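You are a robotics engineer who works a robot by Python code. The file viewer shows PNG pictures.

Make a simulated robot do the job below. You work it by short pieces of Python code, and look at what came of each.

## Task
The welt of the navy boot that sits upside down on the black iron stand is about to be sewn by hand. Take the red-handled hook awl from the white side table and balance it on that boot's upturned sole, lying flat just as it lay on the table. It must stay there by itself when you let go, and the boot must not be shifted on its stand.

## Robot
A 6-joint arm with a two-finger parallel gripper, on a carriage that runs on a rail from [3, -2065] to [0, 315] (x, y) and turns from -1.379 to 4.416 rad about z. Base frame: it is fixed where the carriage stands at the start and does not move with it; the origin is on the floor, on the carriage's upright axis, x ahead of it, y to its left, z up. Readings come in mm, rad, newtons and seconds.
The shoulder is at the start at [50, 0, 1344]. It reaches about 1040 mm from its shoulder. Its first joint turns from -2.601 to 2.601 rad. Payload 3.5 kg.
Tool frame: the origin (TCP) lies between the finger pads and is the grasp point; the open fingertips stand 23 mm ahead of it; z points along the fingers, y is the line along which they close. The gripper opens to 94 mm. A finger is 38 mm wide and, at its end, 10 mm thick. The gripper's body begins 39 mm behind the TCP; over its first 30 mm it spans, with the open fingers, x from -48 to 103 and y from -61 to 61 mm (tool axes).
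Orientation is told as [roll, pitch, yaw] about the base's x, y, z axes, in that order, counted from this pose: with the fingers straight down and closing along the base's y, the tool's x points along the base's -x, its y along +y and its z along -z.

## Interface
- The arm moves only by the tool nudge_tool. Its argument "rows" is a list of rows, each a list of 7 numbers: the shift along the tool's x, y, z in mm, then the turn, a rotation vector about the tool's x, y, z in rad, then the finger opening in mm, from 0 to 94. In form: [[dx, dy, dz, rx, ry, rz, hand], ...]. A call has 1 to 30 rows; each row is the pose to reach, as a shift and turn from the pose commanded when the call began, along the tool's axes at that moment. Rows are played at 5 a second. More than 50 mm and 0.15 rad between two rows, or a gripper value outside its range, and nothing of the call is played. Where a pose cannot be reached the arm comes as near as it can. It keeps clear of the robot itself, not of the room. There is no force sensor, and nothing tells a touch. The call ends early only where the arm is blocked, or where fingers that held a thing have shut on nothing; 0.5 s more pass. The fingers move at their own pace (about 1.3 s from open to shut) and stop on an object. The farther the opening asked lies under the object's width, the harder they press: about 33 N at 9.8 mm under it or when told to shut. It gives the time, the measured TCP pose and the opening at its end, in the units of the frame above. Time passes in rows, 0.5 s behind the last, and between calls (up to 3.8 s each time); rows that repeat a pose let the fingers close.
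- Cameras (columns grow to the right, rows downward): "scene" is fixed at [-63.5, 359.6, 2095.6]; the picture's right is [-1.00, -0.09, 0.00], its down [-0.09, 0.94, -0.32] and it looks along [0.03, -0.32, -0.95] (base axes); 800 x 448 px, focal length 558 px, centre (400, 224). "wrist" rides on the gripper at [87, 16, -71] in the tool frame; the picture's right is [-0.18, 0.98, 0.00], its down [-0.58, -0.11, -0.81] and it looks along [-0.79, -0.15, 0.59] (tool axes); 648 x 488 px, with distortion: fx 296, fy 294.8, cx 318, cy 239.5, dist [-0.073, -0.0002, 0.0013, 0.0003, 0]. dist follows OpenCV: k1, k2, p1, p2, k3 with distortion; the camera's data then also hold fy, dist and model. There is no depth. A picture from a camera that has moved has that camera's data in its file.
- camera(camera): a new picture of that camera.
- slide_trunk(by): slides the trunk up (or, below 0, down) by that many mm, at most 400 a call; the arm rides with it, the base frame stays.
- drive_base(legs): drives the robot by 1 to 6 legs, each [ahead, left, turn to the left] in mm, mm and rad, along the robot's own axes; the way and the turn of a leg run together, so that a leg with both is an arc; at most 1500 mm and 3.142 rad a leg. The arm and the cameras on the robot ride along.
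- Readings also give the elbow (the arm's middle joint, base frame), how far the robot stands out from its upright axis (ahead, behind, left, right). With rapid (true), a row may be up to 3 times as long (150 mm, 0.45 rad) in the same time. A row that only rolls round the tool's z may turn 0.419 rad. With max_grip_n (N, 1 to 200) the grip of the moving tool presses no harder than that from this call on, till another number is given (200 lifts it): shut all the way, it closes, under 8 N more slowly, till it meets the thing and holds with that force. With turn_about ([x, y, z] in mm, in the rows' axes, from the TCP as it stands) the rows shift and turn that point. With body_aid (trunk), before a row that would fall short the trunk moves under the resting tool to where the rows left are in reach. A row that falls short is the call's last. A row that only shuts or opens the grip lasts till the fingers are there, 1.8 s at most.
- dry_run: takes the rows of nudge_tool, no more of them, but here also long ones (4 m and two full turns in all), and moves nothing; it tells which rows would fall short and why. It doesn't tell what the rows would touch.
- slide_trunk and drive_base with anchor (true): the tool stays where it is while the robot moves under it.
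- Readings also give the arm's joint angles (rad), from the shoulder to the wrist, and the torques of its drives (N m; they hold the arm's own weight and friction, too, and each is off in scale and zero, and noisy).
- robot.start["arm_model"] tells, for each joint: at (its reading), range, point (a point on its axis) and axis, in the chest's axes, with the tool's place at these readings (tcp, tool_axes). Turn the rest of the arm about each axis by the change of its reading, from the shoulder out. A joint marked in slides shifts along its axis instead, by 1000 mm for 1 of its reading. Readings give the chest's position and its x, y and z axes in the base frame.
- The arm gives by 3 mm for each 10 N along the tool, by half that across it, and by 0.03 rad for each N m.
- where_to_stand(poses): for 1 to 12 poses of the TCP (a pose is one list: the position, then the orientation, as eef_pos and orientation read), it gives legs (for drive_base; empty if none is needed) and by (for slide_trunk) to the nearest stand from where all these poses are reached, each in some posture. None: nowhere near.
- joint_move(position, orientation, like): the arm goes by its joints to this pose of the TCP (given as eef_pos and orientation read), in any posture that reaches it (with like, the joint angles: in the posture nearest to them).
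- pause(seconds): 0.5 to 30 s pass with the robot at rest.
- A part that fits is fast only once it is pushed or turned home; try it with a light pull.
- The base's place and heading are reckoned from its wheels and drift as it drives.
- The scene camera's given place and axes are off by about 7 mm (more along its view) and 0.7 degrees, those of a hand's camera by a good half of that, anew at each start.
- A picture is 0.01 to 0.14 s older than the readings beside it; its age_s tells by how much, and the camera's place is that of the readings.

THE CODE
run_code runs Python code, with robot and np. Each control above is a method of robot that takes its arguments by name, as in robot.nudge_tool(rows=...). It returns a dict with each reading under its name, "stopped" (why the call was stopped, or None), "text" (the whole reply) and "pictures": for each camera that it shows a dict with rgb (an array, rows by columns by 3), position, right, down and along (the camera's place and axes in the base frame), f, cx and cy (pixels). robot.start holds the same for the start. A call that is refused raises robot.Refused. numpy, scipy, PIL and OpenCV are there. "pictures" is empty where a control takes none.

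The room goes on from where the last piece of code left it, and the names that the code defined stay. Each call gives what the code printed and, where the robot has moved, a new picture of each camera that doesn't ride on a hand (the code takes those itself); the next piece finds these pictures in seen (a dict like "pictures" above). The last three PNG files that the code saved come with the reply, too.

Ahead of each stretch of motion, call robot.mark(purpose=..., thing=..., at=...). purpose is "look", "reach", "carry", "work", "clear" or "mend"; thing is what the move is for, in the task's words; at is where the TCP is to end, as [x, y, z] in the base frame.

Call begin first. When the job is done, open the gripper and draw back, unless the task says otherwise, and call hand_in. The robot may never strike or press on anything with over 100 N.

Request:
begin()

```text
The code runs in /workdir/runs/start0.
time: 0.0
eef_pos: [187.1, 494.5, 1172.3]
orientation: [-0.002, -0.001, 0.002]
finger_gap: 93.9
joint angles: [-1.3, 0.0, 0.058, 0.058, 0.0, -1.571, 1.3]
joint torques: [-0.17, 0.01, -0.13, -0.09, 0.03, 0.0, 0.0]
elbow: [160.4, 399.7, 1342.7]
trunk travel left (down, up): [-869.0, 101.0]
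robot x, y, heading: [1.8, -0.9, 0.002]
stands out: [236.0, 219.0, 556.0, 2275.0]
chest position: [-0.0, 0.3, 1344.4]
chest axes: [[1.0, 0.0, 0.0], [0.0, 1.0, 0.0], [0.0, 0.0, 1.0]]
at 0 s; pictures: scene
```

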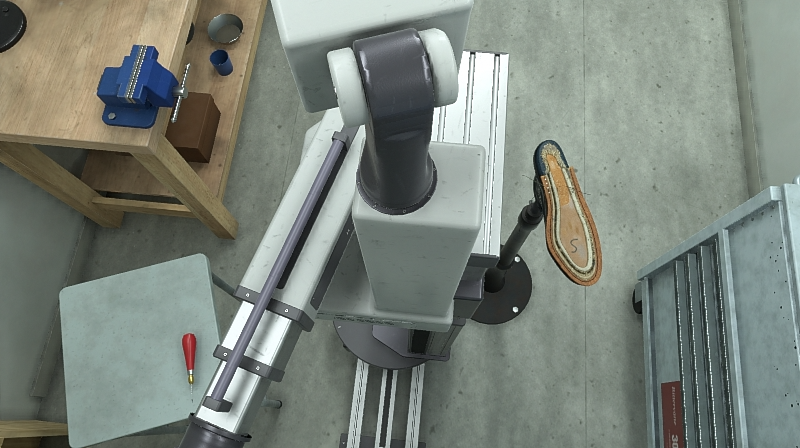

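```python
import pprint
from PIL import Image
s=robot.start
for k,v in s.items():
    if k!='pictures': print(k, ':', v)
for n,p in s['pictures'].items():
    print(n,{k:v for k,v in p.items() if k!='rgb'})
r=robot.camera(camera='wrist')
w=r['pictures']['wrist']; print({k:v for k,v in w.items() if k!='rgb'})
Image.fromarray(w['rgb']).save('w0.png')
sc=s['pictures']['scene']
im=Image.fromarray(sc['rgb'])
im.resize((1600,896),Image.LANCZOS).save('s0.png')
```

```text
stopped : None
text : time: 0.0
eef_pos: [187.1, 494.5, 1172.3]
orientation: [-0.002, -0.001, 0.002]
finger_gap: 93.9
joint angles: [-1.3, 0.0, 0.058, 0.058, 0.0, -1.571, 1.3]
joint torques: [-0.17, 0.01, -0.13, -0.09, 0.03, 0.0, 0.0]
elbow: [160.4, 399.7, 1342.7]
trunk travel left (down, up): [-869.0, 101.0]
robot x, y, heading: [1.8, -0.9, 0.002]
stands out: [236.0, 219.0, 556.0, 2275.0]
chest position: [-0.0, 0.3, 1344.4]
chest axes: [[1.0, 0.0, 0.0], [0.0, 1.0, 0.0], [0.0, 0.0, 1.0]]
time : 0.0
eef_pos : [187.1, 494.5, 1172.3]
orientation : [-0.002, -0.001, 0.002]
finger_gap : 93.9
joint angles : [-1.3, 0.0, 0.058, 0.058, 0.0, -1.571, 1.3]
joint torques : [-0.17, 0.01, -0.13, -0.09, 0.03, 0.0, 0.0]
elbow : [160.4, 399.7, 1342.7]
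trunk travel left (down, up) : [-869.0, 101.0]
robot x, y, heading : [1.8, -0.9, 0.002]
stands out : [236.0, 219.0, 556.0, 2275.0]
chest position : [-0.0, 0.3, 1344.4]
chest axes : [[1.0, 0.0, 0.0], [0.0, 1.0, 0.0], [0.0, 0.0, 1.0]]
arm_model : {'at': [-1.3001, 0.0, 0.05707, 0.05707, 0.0, -1.5708, 1.3001], 'range': [[-2.56563, 2.56563], [0.0, 0.0], [0.0, 0.24435], [0.0, 0.24435], [-2.86234, 2.86234], [-2.00713, 2.00713], [-3.00197, 3.00197]], 'point': [[50.0, 0.0, -110.0], [50.0, 0.0, 0.0], [140.1, 324.8, 0.0], [160.8, 399.1, 0.0], [160.8, 399.1, 0.0], [187.5, 495.5, 0.0], [187.5, 495.5, -65.0]], 'axis': [[0.0, 0.0, -1.0], [0.0, 0.0, 0.0], [0.2674, 0.9636, 0.0], [0.2674, 0.9636, 0.0], [0.2674, 0.9636, 0.0], [0.9636, -0.2674, 0.0001], [0.0001, 0.0, -1.0]], 'slides': [False, False, True, True, False, False, False], 'tcp': [187.5, 495.5, -172.0], 'tool_axes': [[-1.0, 0.0, -0.0001], [0.0, 1.0, 0.0], [0.0001, 0.0, -1.0]]}
scene {'position': array([ -63.5,  359.6, 2095.6]), 'right': array([-0.9958, -0.0917,  0.    ]), 'down': array([-0.0867,  0.9419, -0.3244]), 'along': array([ 0.0298, -0.3231, -0.9459]), 'f': 557.6, 'cx': 400.0, 'cy': 224.0, 'age_s': 0.018}
wrist {'position': array([ 100.3,  510.1, 1242.3]), 'right': array([ 1.842e-01,  9.829e-01, -3.000e-04]), 'down': array([ 0.5807, -0.1086,  0.8068]), 'along': array([ 0.793 , -0.1487, -0.5908]), 'f': 296.0, 'cx': 318.0, 'cy': 239.5, 'fy': 294.8, 'dist': array([-0.073 , -0.0002,  0.0013,  0.0003,  0.    ]), 'model': 'radial', 'age_s': 0.017}
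{'position': array([ 100.3,  510.1, 1242.3]), 'right': array([ 1.842e-01,  9.829e-01, -3.000e-04]), 'down': array([ 0.5807, -0.1086,  0.8068]), 'along': array([ 0.793 , -0.1487, -0.5908]), 'f': 296.0, 'cx': 318.0, 'cy': 239.5, 'fy': 294.8, 'dist': array([-0.073 , -0.0002,  0.0013,  0.0003,  0.    ]), 'model': 'radial', 'age_s': 0.017}
at 0 s; pictures: w0.png, s0.png
```

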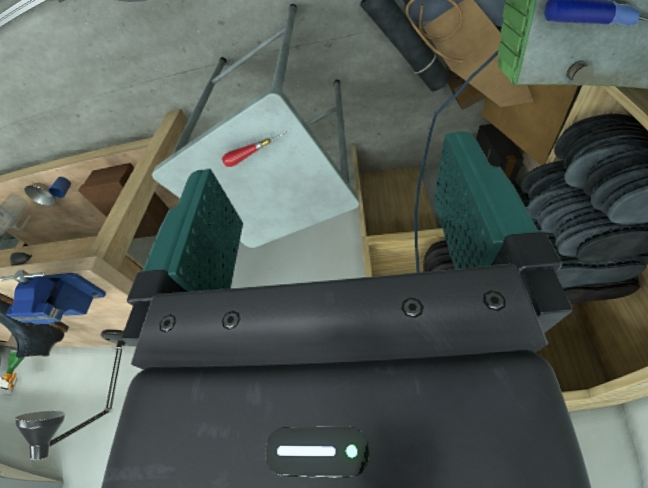

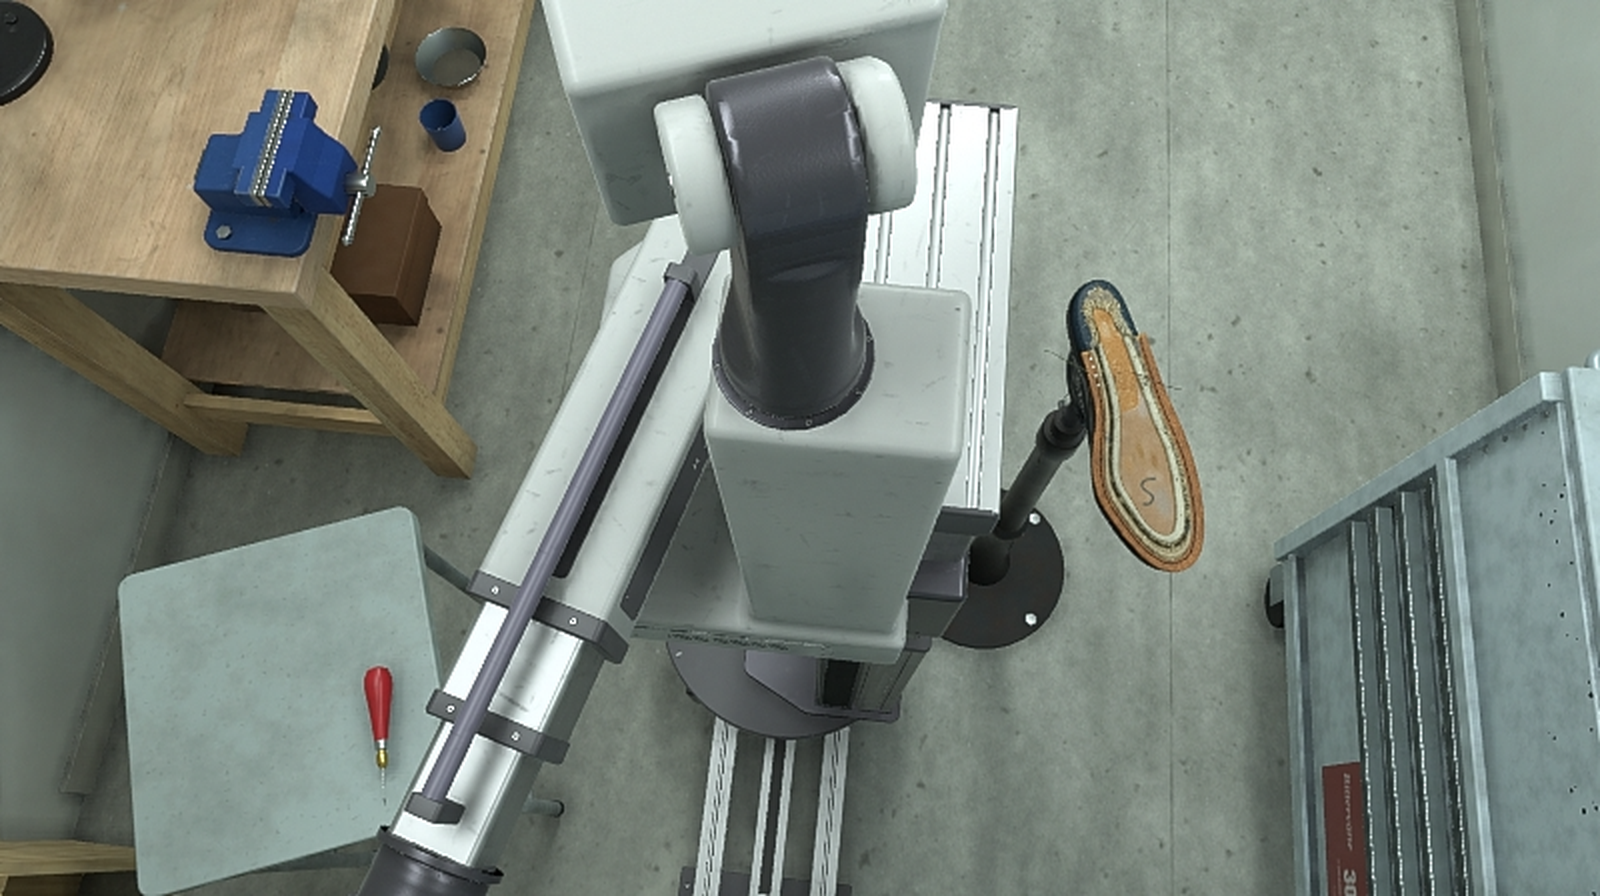

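```python
import cv2
from scipy.spatial.transform import Rotation as Rot
def ray(p,u,v):
    if 'dist' in p:
        K=np.array([[p['f'],0,p['cx']],[0,p['fy'],p['cy']],[0,0,1.]])
        x,y=cv2.undistortPointsIter(np.array([[[u,v]]],float),K,np.array(p['dist']),None,None,(3,100,1e-9))[0,0]
    else:
        x=(u-p['cx'])/p['f']; y=(v-p['cy'])/p['f']
    d=np.array(p['along'])+x*np.array(p['right'])+y*np.array(p['down'])
    return np.array(p['position'],float), d/np.linalg.norm(d)
def proj(p,P):
    P=np.atleast_2d(np.array(P,float))-p['position']
    c=np.stack([P@p['right'],P@p['down'],P@p['along']],1)
    K=np.array([[p['f'],0,p['cx']],[0,p.get('fy',p['f']),p['cy']],[0,0,1.]])
    return cv2.projectPoints(c,np.zeros(3),np.zeros(3),K,np.array(p.get('dist',np.zeros(5))))[0][:,0]
def tri(rays):
    A=np.zeros((3,3));b=np.zeros(3)
    for o,d in rays:
        M=np.eye(3)-np.outer(d,d);A+=M;b+=M@o
    X=np.linalg.solve(A,b)
    return X,[float(np.linalg.norm(np.cross(X-o,d))) for o,d in rays]
def onz(p,u,v,z):
    o,d=ray(p,u,v); return o+d*(z-o[2])/d[2]
from PIL import ImageDraw
def crop(p,box,k,name,grid=10,pts=None):
    im=Image.fromarray(p['rgb']).crop(box).resize(((box[2]-box[0])*k,(box[3]-box[1])*k),Image.BICUBIC)
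    d=ImageDraw.Draw(im)
    for u in range((box[0]//grid+1)*grid,box[2],grid):
        x=(u+.5-box[0])*k; d.line([x,0,x,6],fill='yellow'); d.text((x-8,7),str(u),fill='yellow')
    for v in range((box[1]//grid+1)*grid,box[3],grid):
        y=(v+.5-box[1])*k; d.line([0,y,6,y],fill='yellow'); d.text((8,y-5),str(v),fill='yellow')
    if pts is not None:
        for u,v in pts:
            x=(u+.5-box[0])*k;y=(v+.5-box[1])*k; d.ellipse([x-2,y-2,x+2,y+2],outline='cyan')
    im.save(name)
w0=w; sc0=sc
crop(sc,(160,320,220,410),10,'a.png')
crop(w,(210,115,300,180),10,'b.png')
crop(sc,(490,130,620,300),7,'c.png')
```

```text
at 0 s; pictures: a.png, b.png, c.png
```

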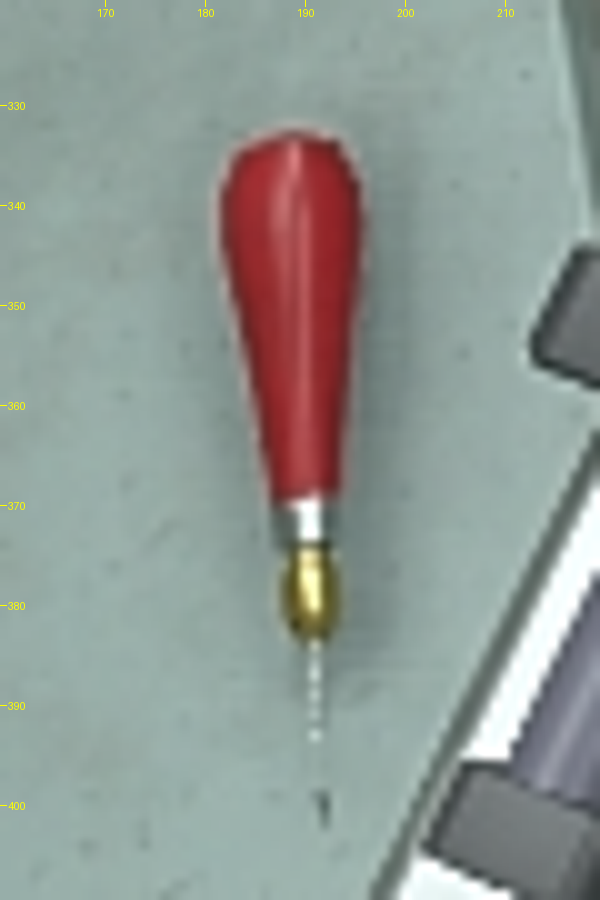

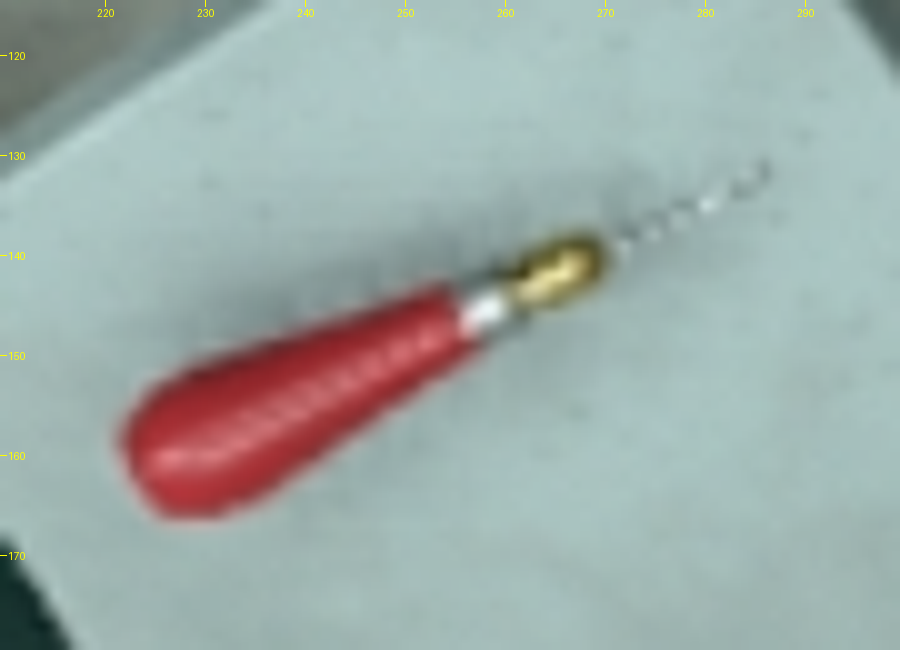

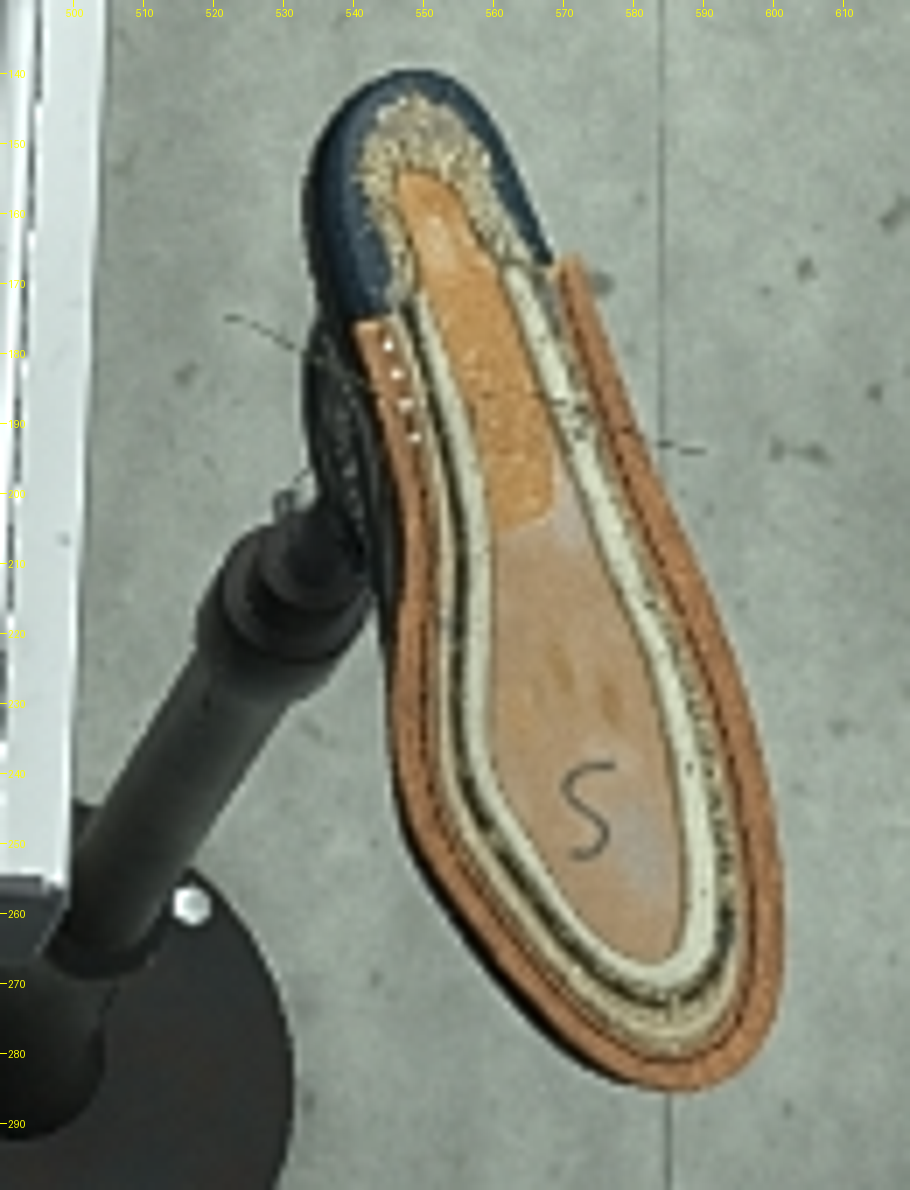

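```python
np.set_printoptions(precision=3,suppress=True)
for n,a,b in [('butt',(188.7,332.6),(222,161)),('neck',(190,369.3),(256,146)),('brass',(190.6,379),(265.5,141.5)),('tip',(191.8,402),(286.5,131.5)),
              ('cornerA',(205,255.5),(153,175)),('cornerB',(61,289),(251,246)),('cornerC',(72,446),(358,206))]:
    print(n,tri([ray(sc,*a),ray(w,*b)]))
for z in (0,10): print('stand base',onz(sc,493,284,z))
for z in (900,1000,1050,1100,1150):
    h=onz(sc,548,140,z);t=onz(sc,587,285,z);print(z,h,t,np.linalg.norm(h-t), onz(sc,533,210,z))
```

```text
butt (array([475.2  , 217.531, 710.638]), [3.488587550730116, 3.488587550729851])
neck (array([455.893, 303.93 , 704.366]), [4.048669270725863, 4.048669270725794])
brass (array([451.113, 326.318, 700.704]), [4.3439447373145015, 4.343944737314565])
tip (array([435.495, 377.839, 702.713]), [3.586626332946961, 3.5866263329468535])
cornerA (array([488.497,  16.439, 690.532]), [8.658475256236173, 8.658475256236104])
cornerB (array([839.977, 139.191, 682.499]), [7.801425052857981, 7.8014250528577085])
cornerC (array([689.698, 502.113, 704.985]), [5.690141792920521, 5.690141792920545])
stand base [-374.622 -146.866    0.   ]
stand base [-373.138 -144.449   10.   ]
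900 [-358.655 -292.603  900.   ] [-445.602   54.043  900.   ] 357.3835462038346 [-325.56  -110.377  900.   ]
1000 [-333.968 -238.053 1000.   ] [-413.643   79.6   1000.   ] 327.49198161669557 [-303.641  -71.068 1000.   ]
1050 [-321.624 -210.777 1050.   ] [-397.663   92.378 1050.   ] 312.546199323126 [-292.682  -51.414 1050.   ]
1100 [-309.281 -183.502 1100.   ] [-381.684  105.156 1100.   ] 297.6004170295565 [-281.722  -31.76  1100.   ]
1150 [-296.938 -156.227 1150.   ] [-365.704  117.935 1150.   ] 282.65463473598703 [-270.763  -12.105 1150.   ]
at 0 s; pictures: none, as the robot has not moved
```

```python
R0=np.array([[-1,0,0],[0,1,0],[0,0,-1.]])
def Rof(o): return Rot.from_euler('xyz',o).as_matrix()@R0
def rowto(p0,Rc,p,Rt,g):
    return list(Rc.T@(np.array(p,float)-p0))+list(Rot.from_matrix(Rc.T@Rt).as_rotvec())+[g]
p0=np.array(s['eef_pos']);Rc=Rof(s['orientation'])
for p,y in [((460,270,1172),-1.33),((460,270,850),-1.33),((460,270,850),1.81),((460,270,720),1.81),((187,494,1100),0)]:
    r=robot.dry_run(rows=[rowto(p0,Rc,p,Rof([0,0,y]),94)])
    print(p,y,r['text'])
print(robot.where_to_stand(poses=[[465,255,720,0,0,1.81]])['text'])
print(robot.where_to_stand(poses=[[-390,-20,1030,0,0,1.81]])['text'])
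print(robot.where_to_stand(poses=[[-390,-20,1030,0,0,-1.33]])['text'])
```

```text
(460, 270, 1172) -1.33 every row is in reach
(460, 270, 850) -1.33 would fall short: row 1 (row 1: the arm can't take that pose from this posture; short by 477.0 mm and 1.326 rad; no clear posture reaches the last pose from here; with body_aid the robot looks for a place from which the rows are in reach)
(460, 270, 850) 1.81 would fall short: row 1 (row 1: the arm can't take that pose from this posture; short by 477.0 mm and 1.815 rad; no clear posture reaches the last pose from here; with body_aid the robot looks for a place from which the rows are in reach)
(460, 270, 720) 1.81 would fall short: row 1 (row 1: the arm can't take that pose from this posture; short by 573.0 mm and 1.815 rad; no clear posture reaches the last pose from here; with body_aid the robot looks for a place from which the rows are in reach)
(187, 494, 1100) 0 would fall short: row 1 (row 1: the arm can't take that pose from this posture; short by 72.0 mm and 0.0 rad; no clear posture reaches the last pose from here; with body_aid the robot looks for a place from which the rows are in reach)
legs: None
by: None
legs: None
by: None
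legs: None
by: None
at 0 s; pictures: scene
```

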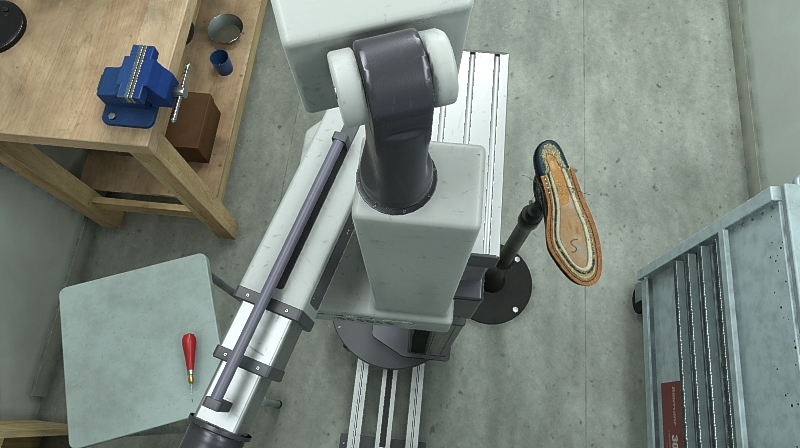

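```python
for dz in (-5,-10,-20,-30,-40,-50,20,40):
    r=robot.dry_run(rows=[rowto(p0,Rc,p0+[0,0,dz],Rc,94)]); print(dz,r['text'])
for p,y in [((460,270,1172.3),1.81),((400,250,1172.3),1.81),((360,230,1172.3),1.81),((-300,300,1172.3),1.81)]:
    r=robot.dry_run(rows=[rowto(p0,Rc,p,Rof([0,0,y]),94)]); print(p,y,r['text'])
for z in (1172.3,1122.3,1072.3):
    print(z,robot.where_to_stand(poses=[[-390,-20,z,0,0,1.81]])['text'])
print(robot.where_to_stand(poses=[[460,270,1172.3,0,0,1.81]])['text'])
```

```text
-5 would fall short: row 1 (row 1: the arm can't take that pose from this posture; short by 5.0 mm and 0.0 rad; no clear posture reaches the last pose from here; with body_aid the robot looks for a place from which the rows are in reach)
-10 would fall short: row 1 (row 1: the arm can't take that pose from this posture; short by 10.0 mm and 0.0 rad; no clear posture reaches the last pose from here; with body_aid the robot looks for a place from which the rows are in reach)
-20 would fall short: row 1 (row 1: the arm can't take that pose from this posture; short by 20.0 mm and 0.0 rad; no clear posture reaches the last pose from here; with body_aid the robot looks for a place from which the rows are in reach)
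-30 would fall short: row 1 (row 1: the arm can't take that pose from this posture; short by 29.0 mm and 0.0 rad; no clear posture reaches the last pose from here; with body_aid the robot looks for a place from which the rows are in reach)
-40 would fall short: row 1 (row 1: the arm can't take that pose from this posture; short by 39.0 mm and 0.0 rad; no clear posture reaches the last pose from here; with body_aid the robot looks for a place from which the rows are in reach)
-50 would fall short: row 1 (row 1: the arm can't take that pose from this posture; short by 49.0 mm and 0.0 rad; the last pose is in reach with the trunk moved by -50.0 mm; with body_aid the robot looks for a place from which the rows are in reach)
20 would fall short: row 1 (row 1: the arm can't take that pose from this posture; short by 20.0 mm and 0.0 rad; no clear posture reaches the last pose from here; with body_aid the robot looks for a place from which the rows are in reach)
40 would fall short: row 1 (row 1: the arm can't take that pose from this posture; short by 41.0 mm and 0.0 rad; no clear posture reaches the last pose from here; with body_aid the robot looks for a place from which the rows are in reach)
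(460, 270, 1172.3) 1.81 every row is in reach
(400, 250, 1172.3) 1.81 every row is in reach
(360, 230, 1172.3) 1.81 would fall short: row 1 (row 1: joint 2, 3 at its end (1 is at the shoulder); short by 105.0 mm and 0.593 rad; no clear posture reaches the last pose from here; with body_aid the robot looks for a place from which the rows are in reach)
(-300, 300, 1172.3) 1.81 would fall short: row 1 (row 1: the arm would meet the robot's body; short by 334.0 mm and 1.152 rad; no clear posture reaches the last pose from here; with body_aid the robot looks for a place from which the rows are in reach)
1172.3 legs: [[-0.2, 150.0, 0.0], [0.0, 0.0, -1.047]]
by: 0.0
1122.3 legs: None
by: None
1072.3 legs: [[-0.1, 76.5, 0.0], [0.0, 0.0, -1.047]]
by: -100.0
legs: []
by: 0.0
at 0 s; pictures: scene
```

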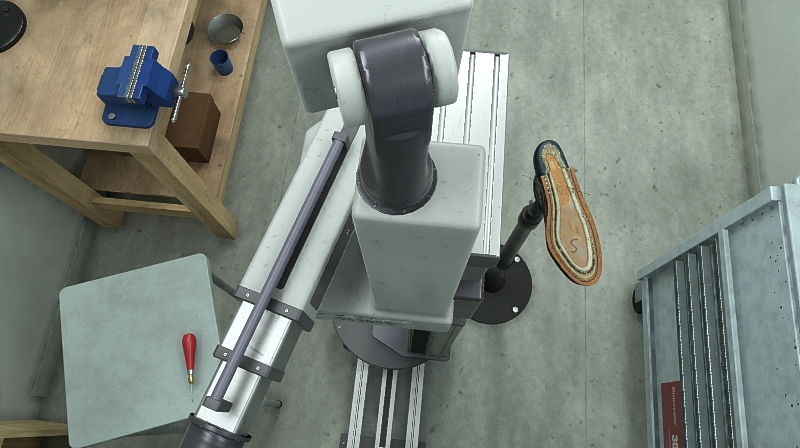

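```python
cmd={'p':np.array([187.3,495.2,1172.3]),'R':Rof([0,0,0]),'g':94}
def mkrows(p,Rt,g=None,n=None,vmax=40,wmax=0.13):
    g=cmd['g'] if g is None else g
    full=np.array(rowto(cmd['p'],cmd['R'],p,Rt,g))
    if n is None: n=int(max(2,np.ceil(1.5*np.linalg.norm(full[:3])/vmax),np.ceil(1.5*np.linalg.norm(full[3:6])/wmax)))
    rows=[]
    for i in range(1,n+1):
        t=i/n; a=3*t*t-2*t**3
        rows.append([float(x) for x in full[:6]*a]+[float(g)])
    return rows,g
def show(r):
    print({k:r.get(k) for k in ('stopped','time','eef_pos','orientation','finger_gap','joint angles','joint torques','robot x, y, heading','trunk travel left (down, up)')})
def go(p,Rt,g=None,n=None,**kw):
    rows,g=mkrows(p,Rt,g,n)
    d=robot.dry_run(rows=rows)['text']
    if 'every row' not in d: print('DRY',d); return None
    r=robot.nudge_tool(rows=rows,**kw); cmd.update(p=np.array(p,float),R=Rt,g=g); show(r); return r
def trunk(by):
    r=robot.slide_trunk(by=float(by)); cmd['p']=cmd['p']+[0,0,by]; show(r); return r
def wrist(name,k=2):
    p=robot.camera(camera='wrist')['pictures']['wrist']
    Image.fromarray(p['rgb']).resize((648*k,488*k),Image.BICUBIC).save(name); return p
robot.mark(purpose='reach',thing='red-handled hook awl',at=[467,252,1172])
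r=go([467,252,1172.3],Rof([0,0,-1.328]))
w1=wrist('w1.png')
```

```text
{'stopped': None, 'time': 3.7, 'eef_pos': [467.7, 252.2, 1171.5], 'orientation': [-0.003, 0.001, -1.328], 'finger_gap': 93.9, 'joint angles': [-0.543, 0.0, 0.044, 0.044, 0.003, -1.573, 1.871], 'joint torques': [0.27, 0.03, -0.23, -0.19, 0.12, 0.1, 0.04], 'robot x, y, heading': [1.8, -0.9, 0.002], 'trunk travel left (down, up)': [-869.0, 101.0]}
at 4 s; pictures: scene, w1.png
```

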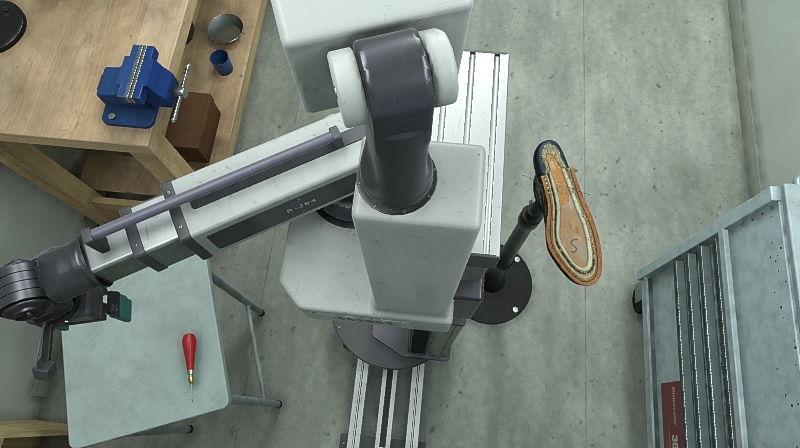

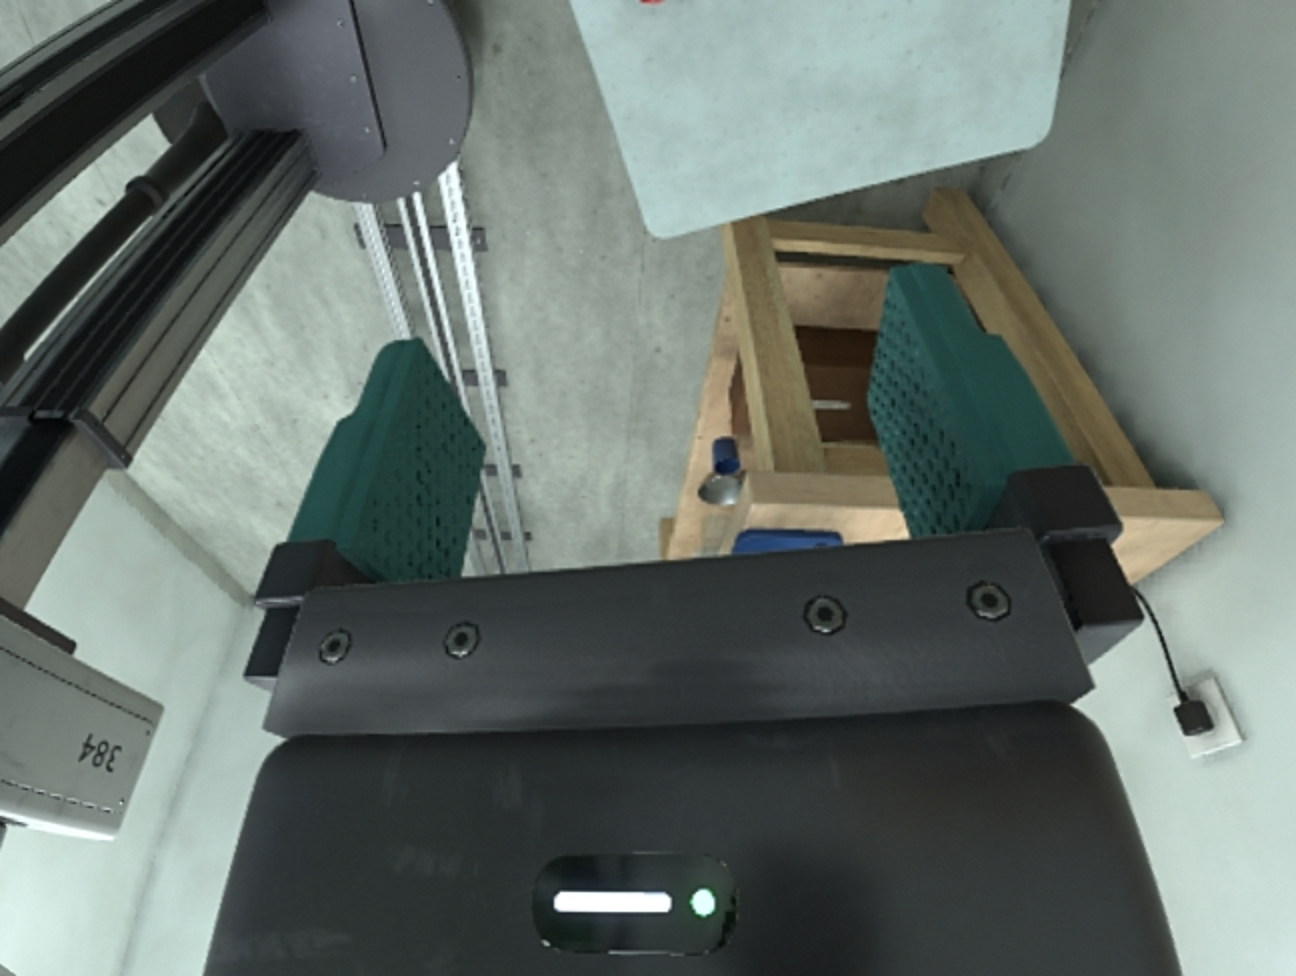

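```python
sc1=seen['scene']
print('A',tri([ray(w0,153,175),ray(w1,327,118)]))
print('B',tri([ray(w0,251,246),ray(w1,522.5,71)]))
print('butt',tri([ray(w0,222,161),ray(w1,326,1)]))
print(robot.dry_run(rows=[[0,0,0,0,0,0,94]])['text'])
```

```text
A (array([498.909,  11.702, 688.274]), [3.9793771765467594, 3.979377176546832])
B (array([866.852, 131.516, 666.749]), [2.5629736450639813, 2.5629736450640435])
butt (array([479.359, 217.574, 709.202]), [0.7098786605732018, 0.7098786605731802])
every row is in reach
at 4 s; pictures: scene
```

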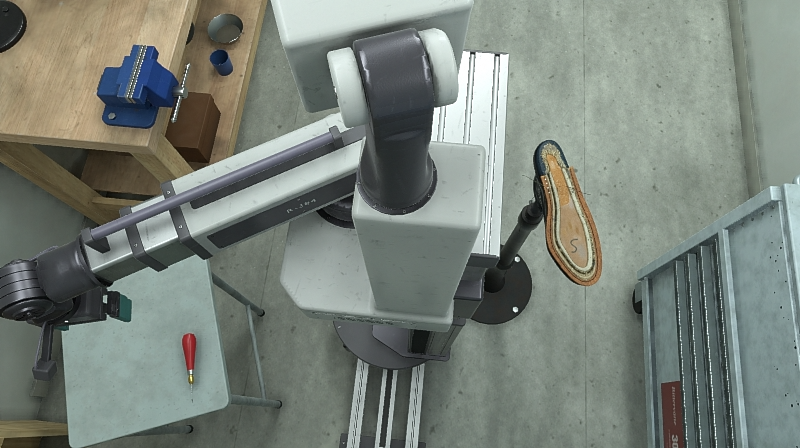

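```python
robot.mark(purpose='reach',thing='red-handled hook awl',at=[467,252,792])
r=trunk(-380)
w2=wrist('w2.png')
print({k:v for k,v in w2.items() if k!='rgb'})
```

```text
{'stopped': None, 'time': 8.4, 'eef_pos': [466.8, 252.1, 790.8], 'orientation': [-0.002, 0.001, -1.328], 'finger_gap': 93.9, 'joint angles': [-0.543, 0.0, 0.044, 0.044, 0.003, -1.573, 1.871], 'joint torques': [-0.05, 0.03, -0.03, 0.0, 0.03, 0.01, 0.0], 'robot x, y, heading': [1.8, -0.9, 0.002], 'trunk travel left (down, up)': [-489.0, 481.0]}
{'position': array([462.6, 340.6, 863.3]), 'right': array([ 0.998,  0.057, -0.002]), 'down': array([ 0.036, -0.592,  0.805]), 'along': array([ 0.045, -0.804, -0.593]), 'f': 296.0, 'cx': 318.0, 'cy': 239.5, 'fy': 294.8, 'dist': array([-0.073, -0.   ,  0.001,  0.   ,  0.   ]), 'model': 'radial', 'age_s': 0.043}
at 8 s; pictures: scene, w2.png
```

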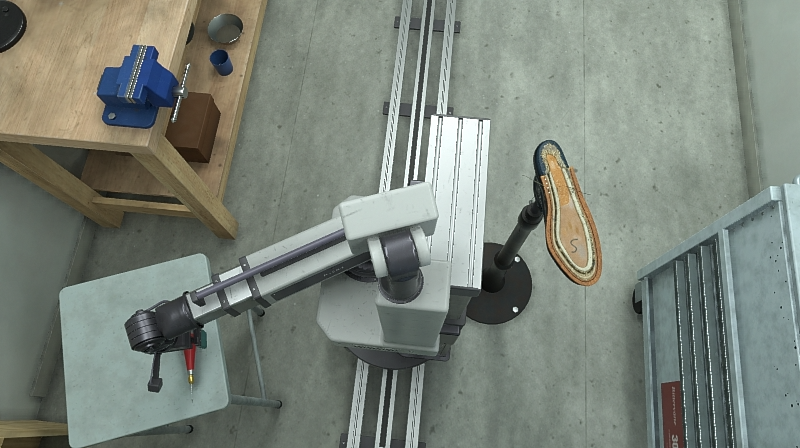

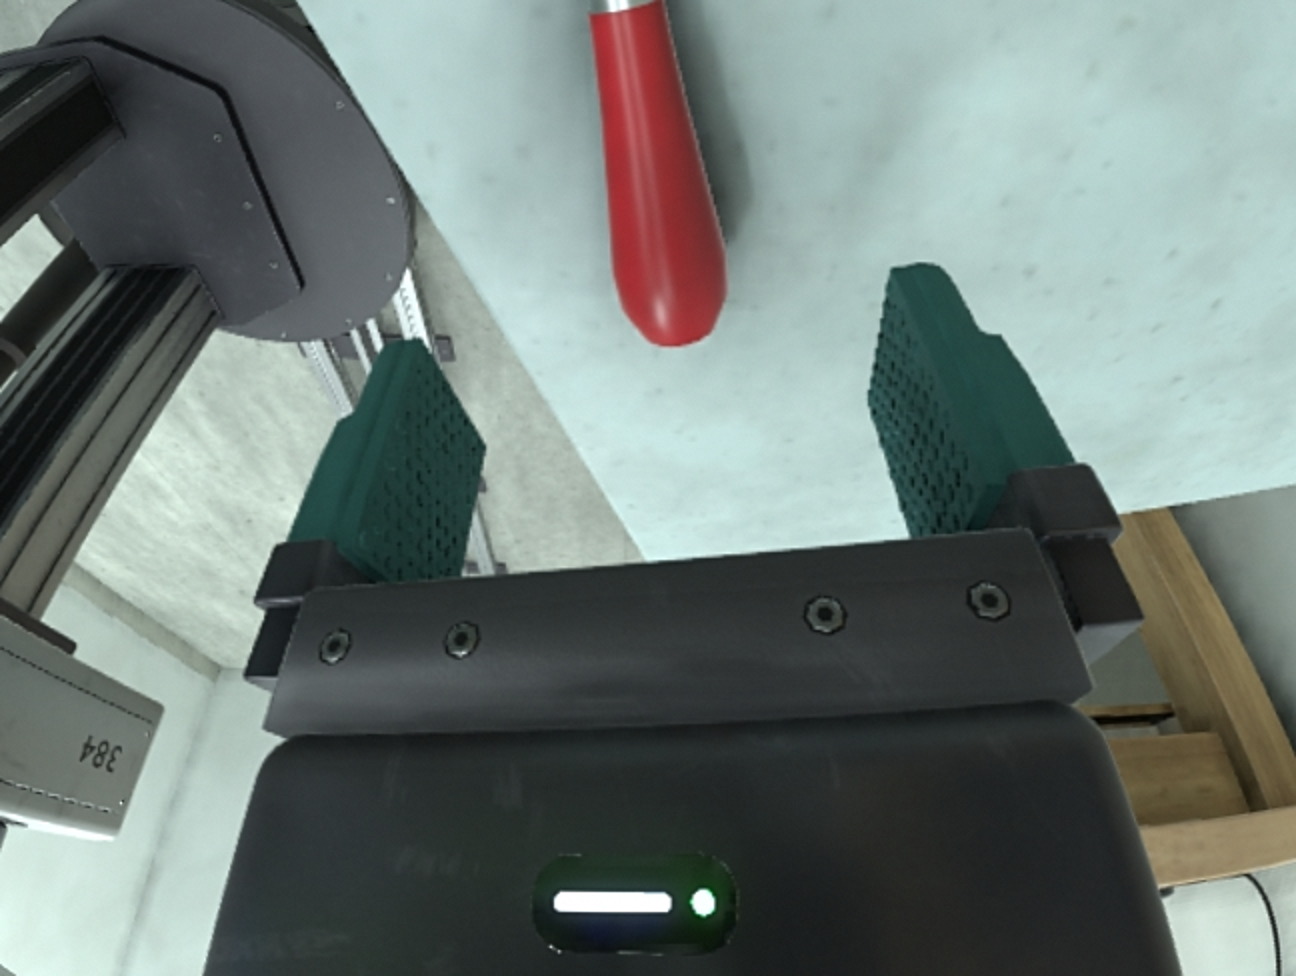

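```python
r2=r; sc2=seen['scene']
def toolpts(r,pts): return np.array(r['eef_pos'])+np.array(pts,float)@Rof(r['orientation']).T
fp=[[x,y,23] for x in (19,-19) for y in (-47,47)]+[[19,-57,23],[19,57,23]]
uv=proj(w2,toolpts(r2,fp)); print(uv)
crop(w2,(160,110,520,300),4,'a.png',20,uv)
def redmask(p,box):
    a=p['rgb'].astype(float); k=4
    a=cv2.resize(a,None,fx=k,fy=k,interpolation=cv2.INTER_CUBIC)
    m=((a[...,0]-a[...,1])>35).astype(np.uint8)
    mm=np.zeros_like(m); mm[box[1]*k:box[3]*k,box[0]*k:box[2]*k]=1; m*=mm
    c=max(cv2.findContours(m,cv2.RETR_EXTERNAL,cv2.CHAIN_APPROX_NONE)[0],key=len)[:,0].astype(float)
    return (c+.5)/k-.5
c2=redmask(w2,(280,0,380,190)); c0=redmask(w0,(210,130,270,175)); cs=redmask(sc0,(170,320,210,380))
crop(w2,(260,0,400,190),6,'b.png',10,c2[::10])
print('butt',tri([ray(w0,222,161),ray(w2,337,166)]))
print('neck',tri([ray(w0,256,146),ray(w2,313.5,4)]))
print('bulge',tri([ray(w0,230,158.3),ray(w2,334,134)]))
```

```text
[[195.865 166.319]
 [432.636 129.196]
 [232.912 223.433]
 [423.434 199.92 ]
 [174.528 170.17 ]
 [460.408 125.528]]
butt (array([481.321, 216.073, 708.752]), [1.8673603572531954, 1.867360357253063])
neck (array([462.645, 302.856, 699.555]), [1.4156998159441763, 1.4156998159441059])
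bulge (array([477.667, 237.796, 707.432]), [0.5617489476009534, 0.5617489476008294])
at 8 s; pictures: a.png, b.png
```

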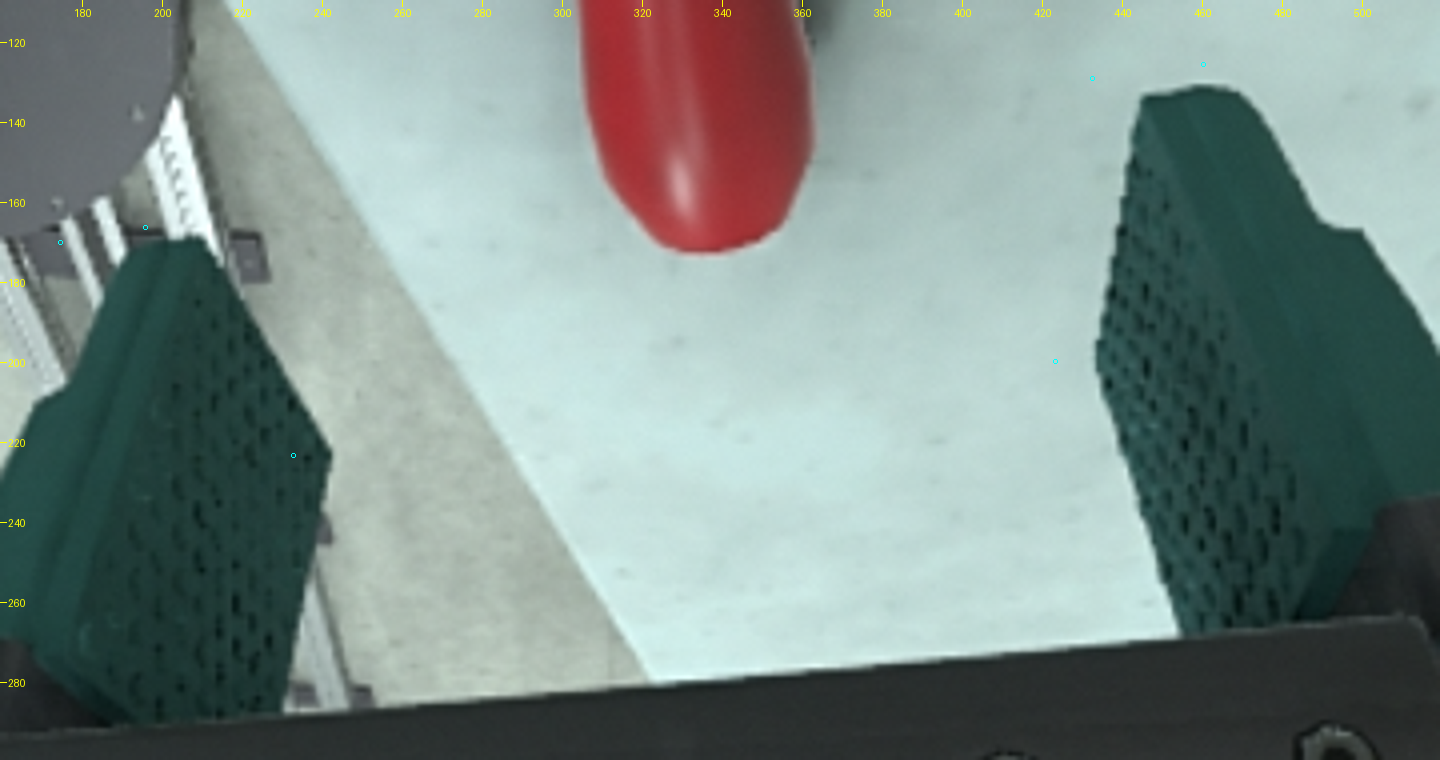

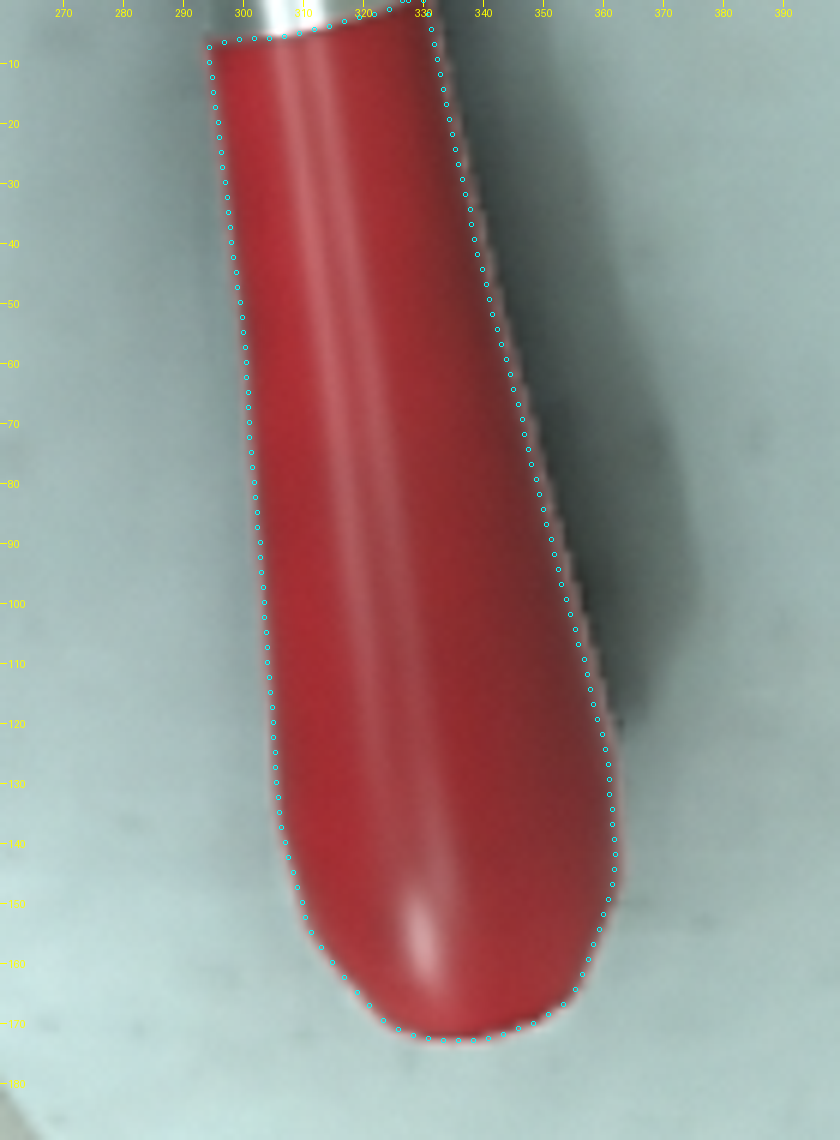

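```python
crop(w0,(0,0,380,380),4,'a.png',20)
crop(w1,(60,0,640,300),3,'b.png',20)
crop(sc1,(0,0,300,448),4,'c.png',20)
```

```text
at 8 s; pictures: a.png, b.png, c.png
```

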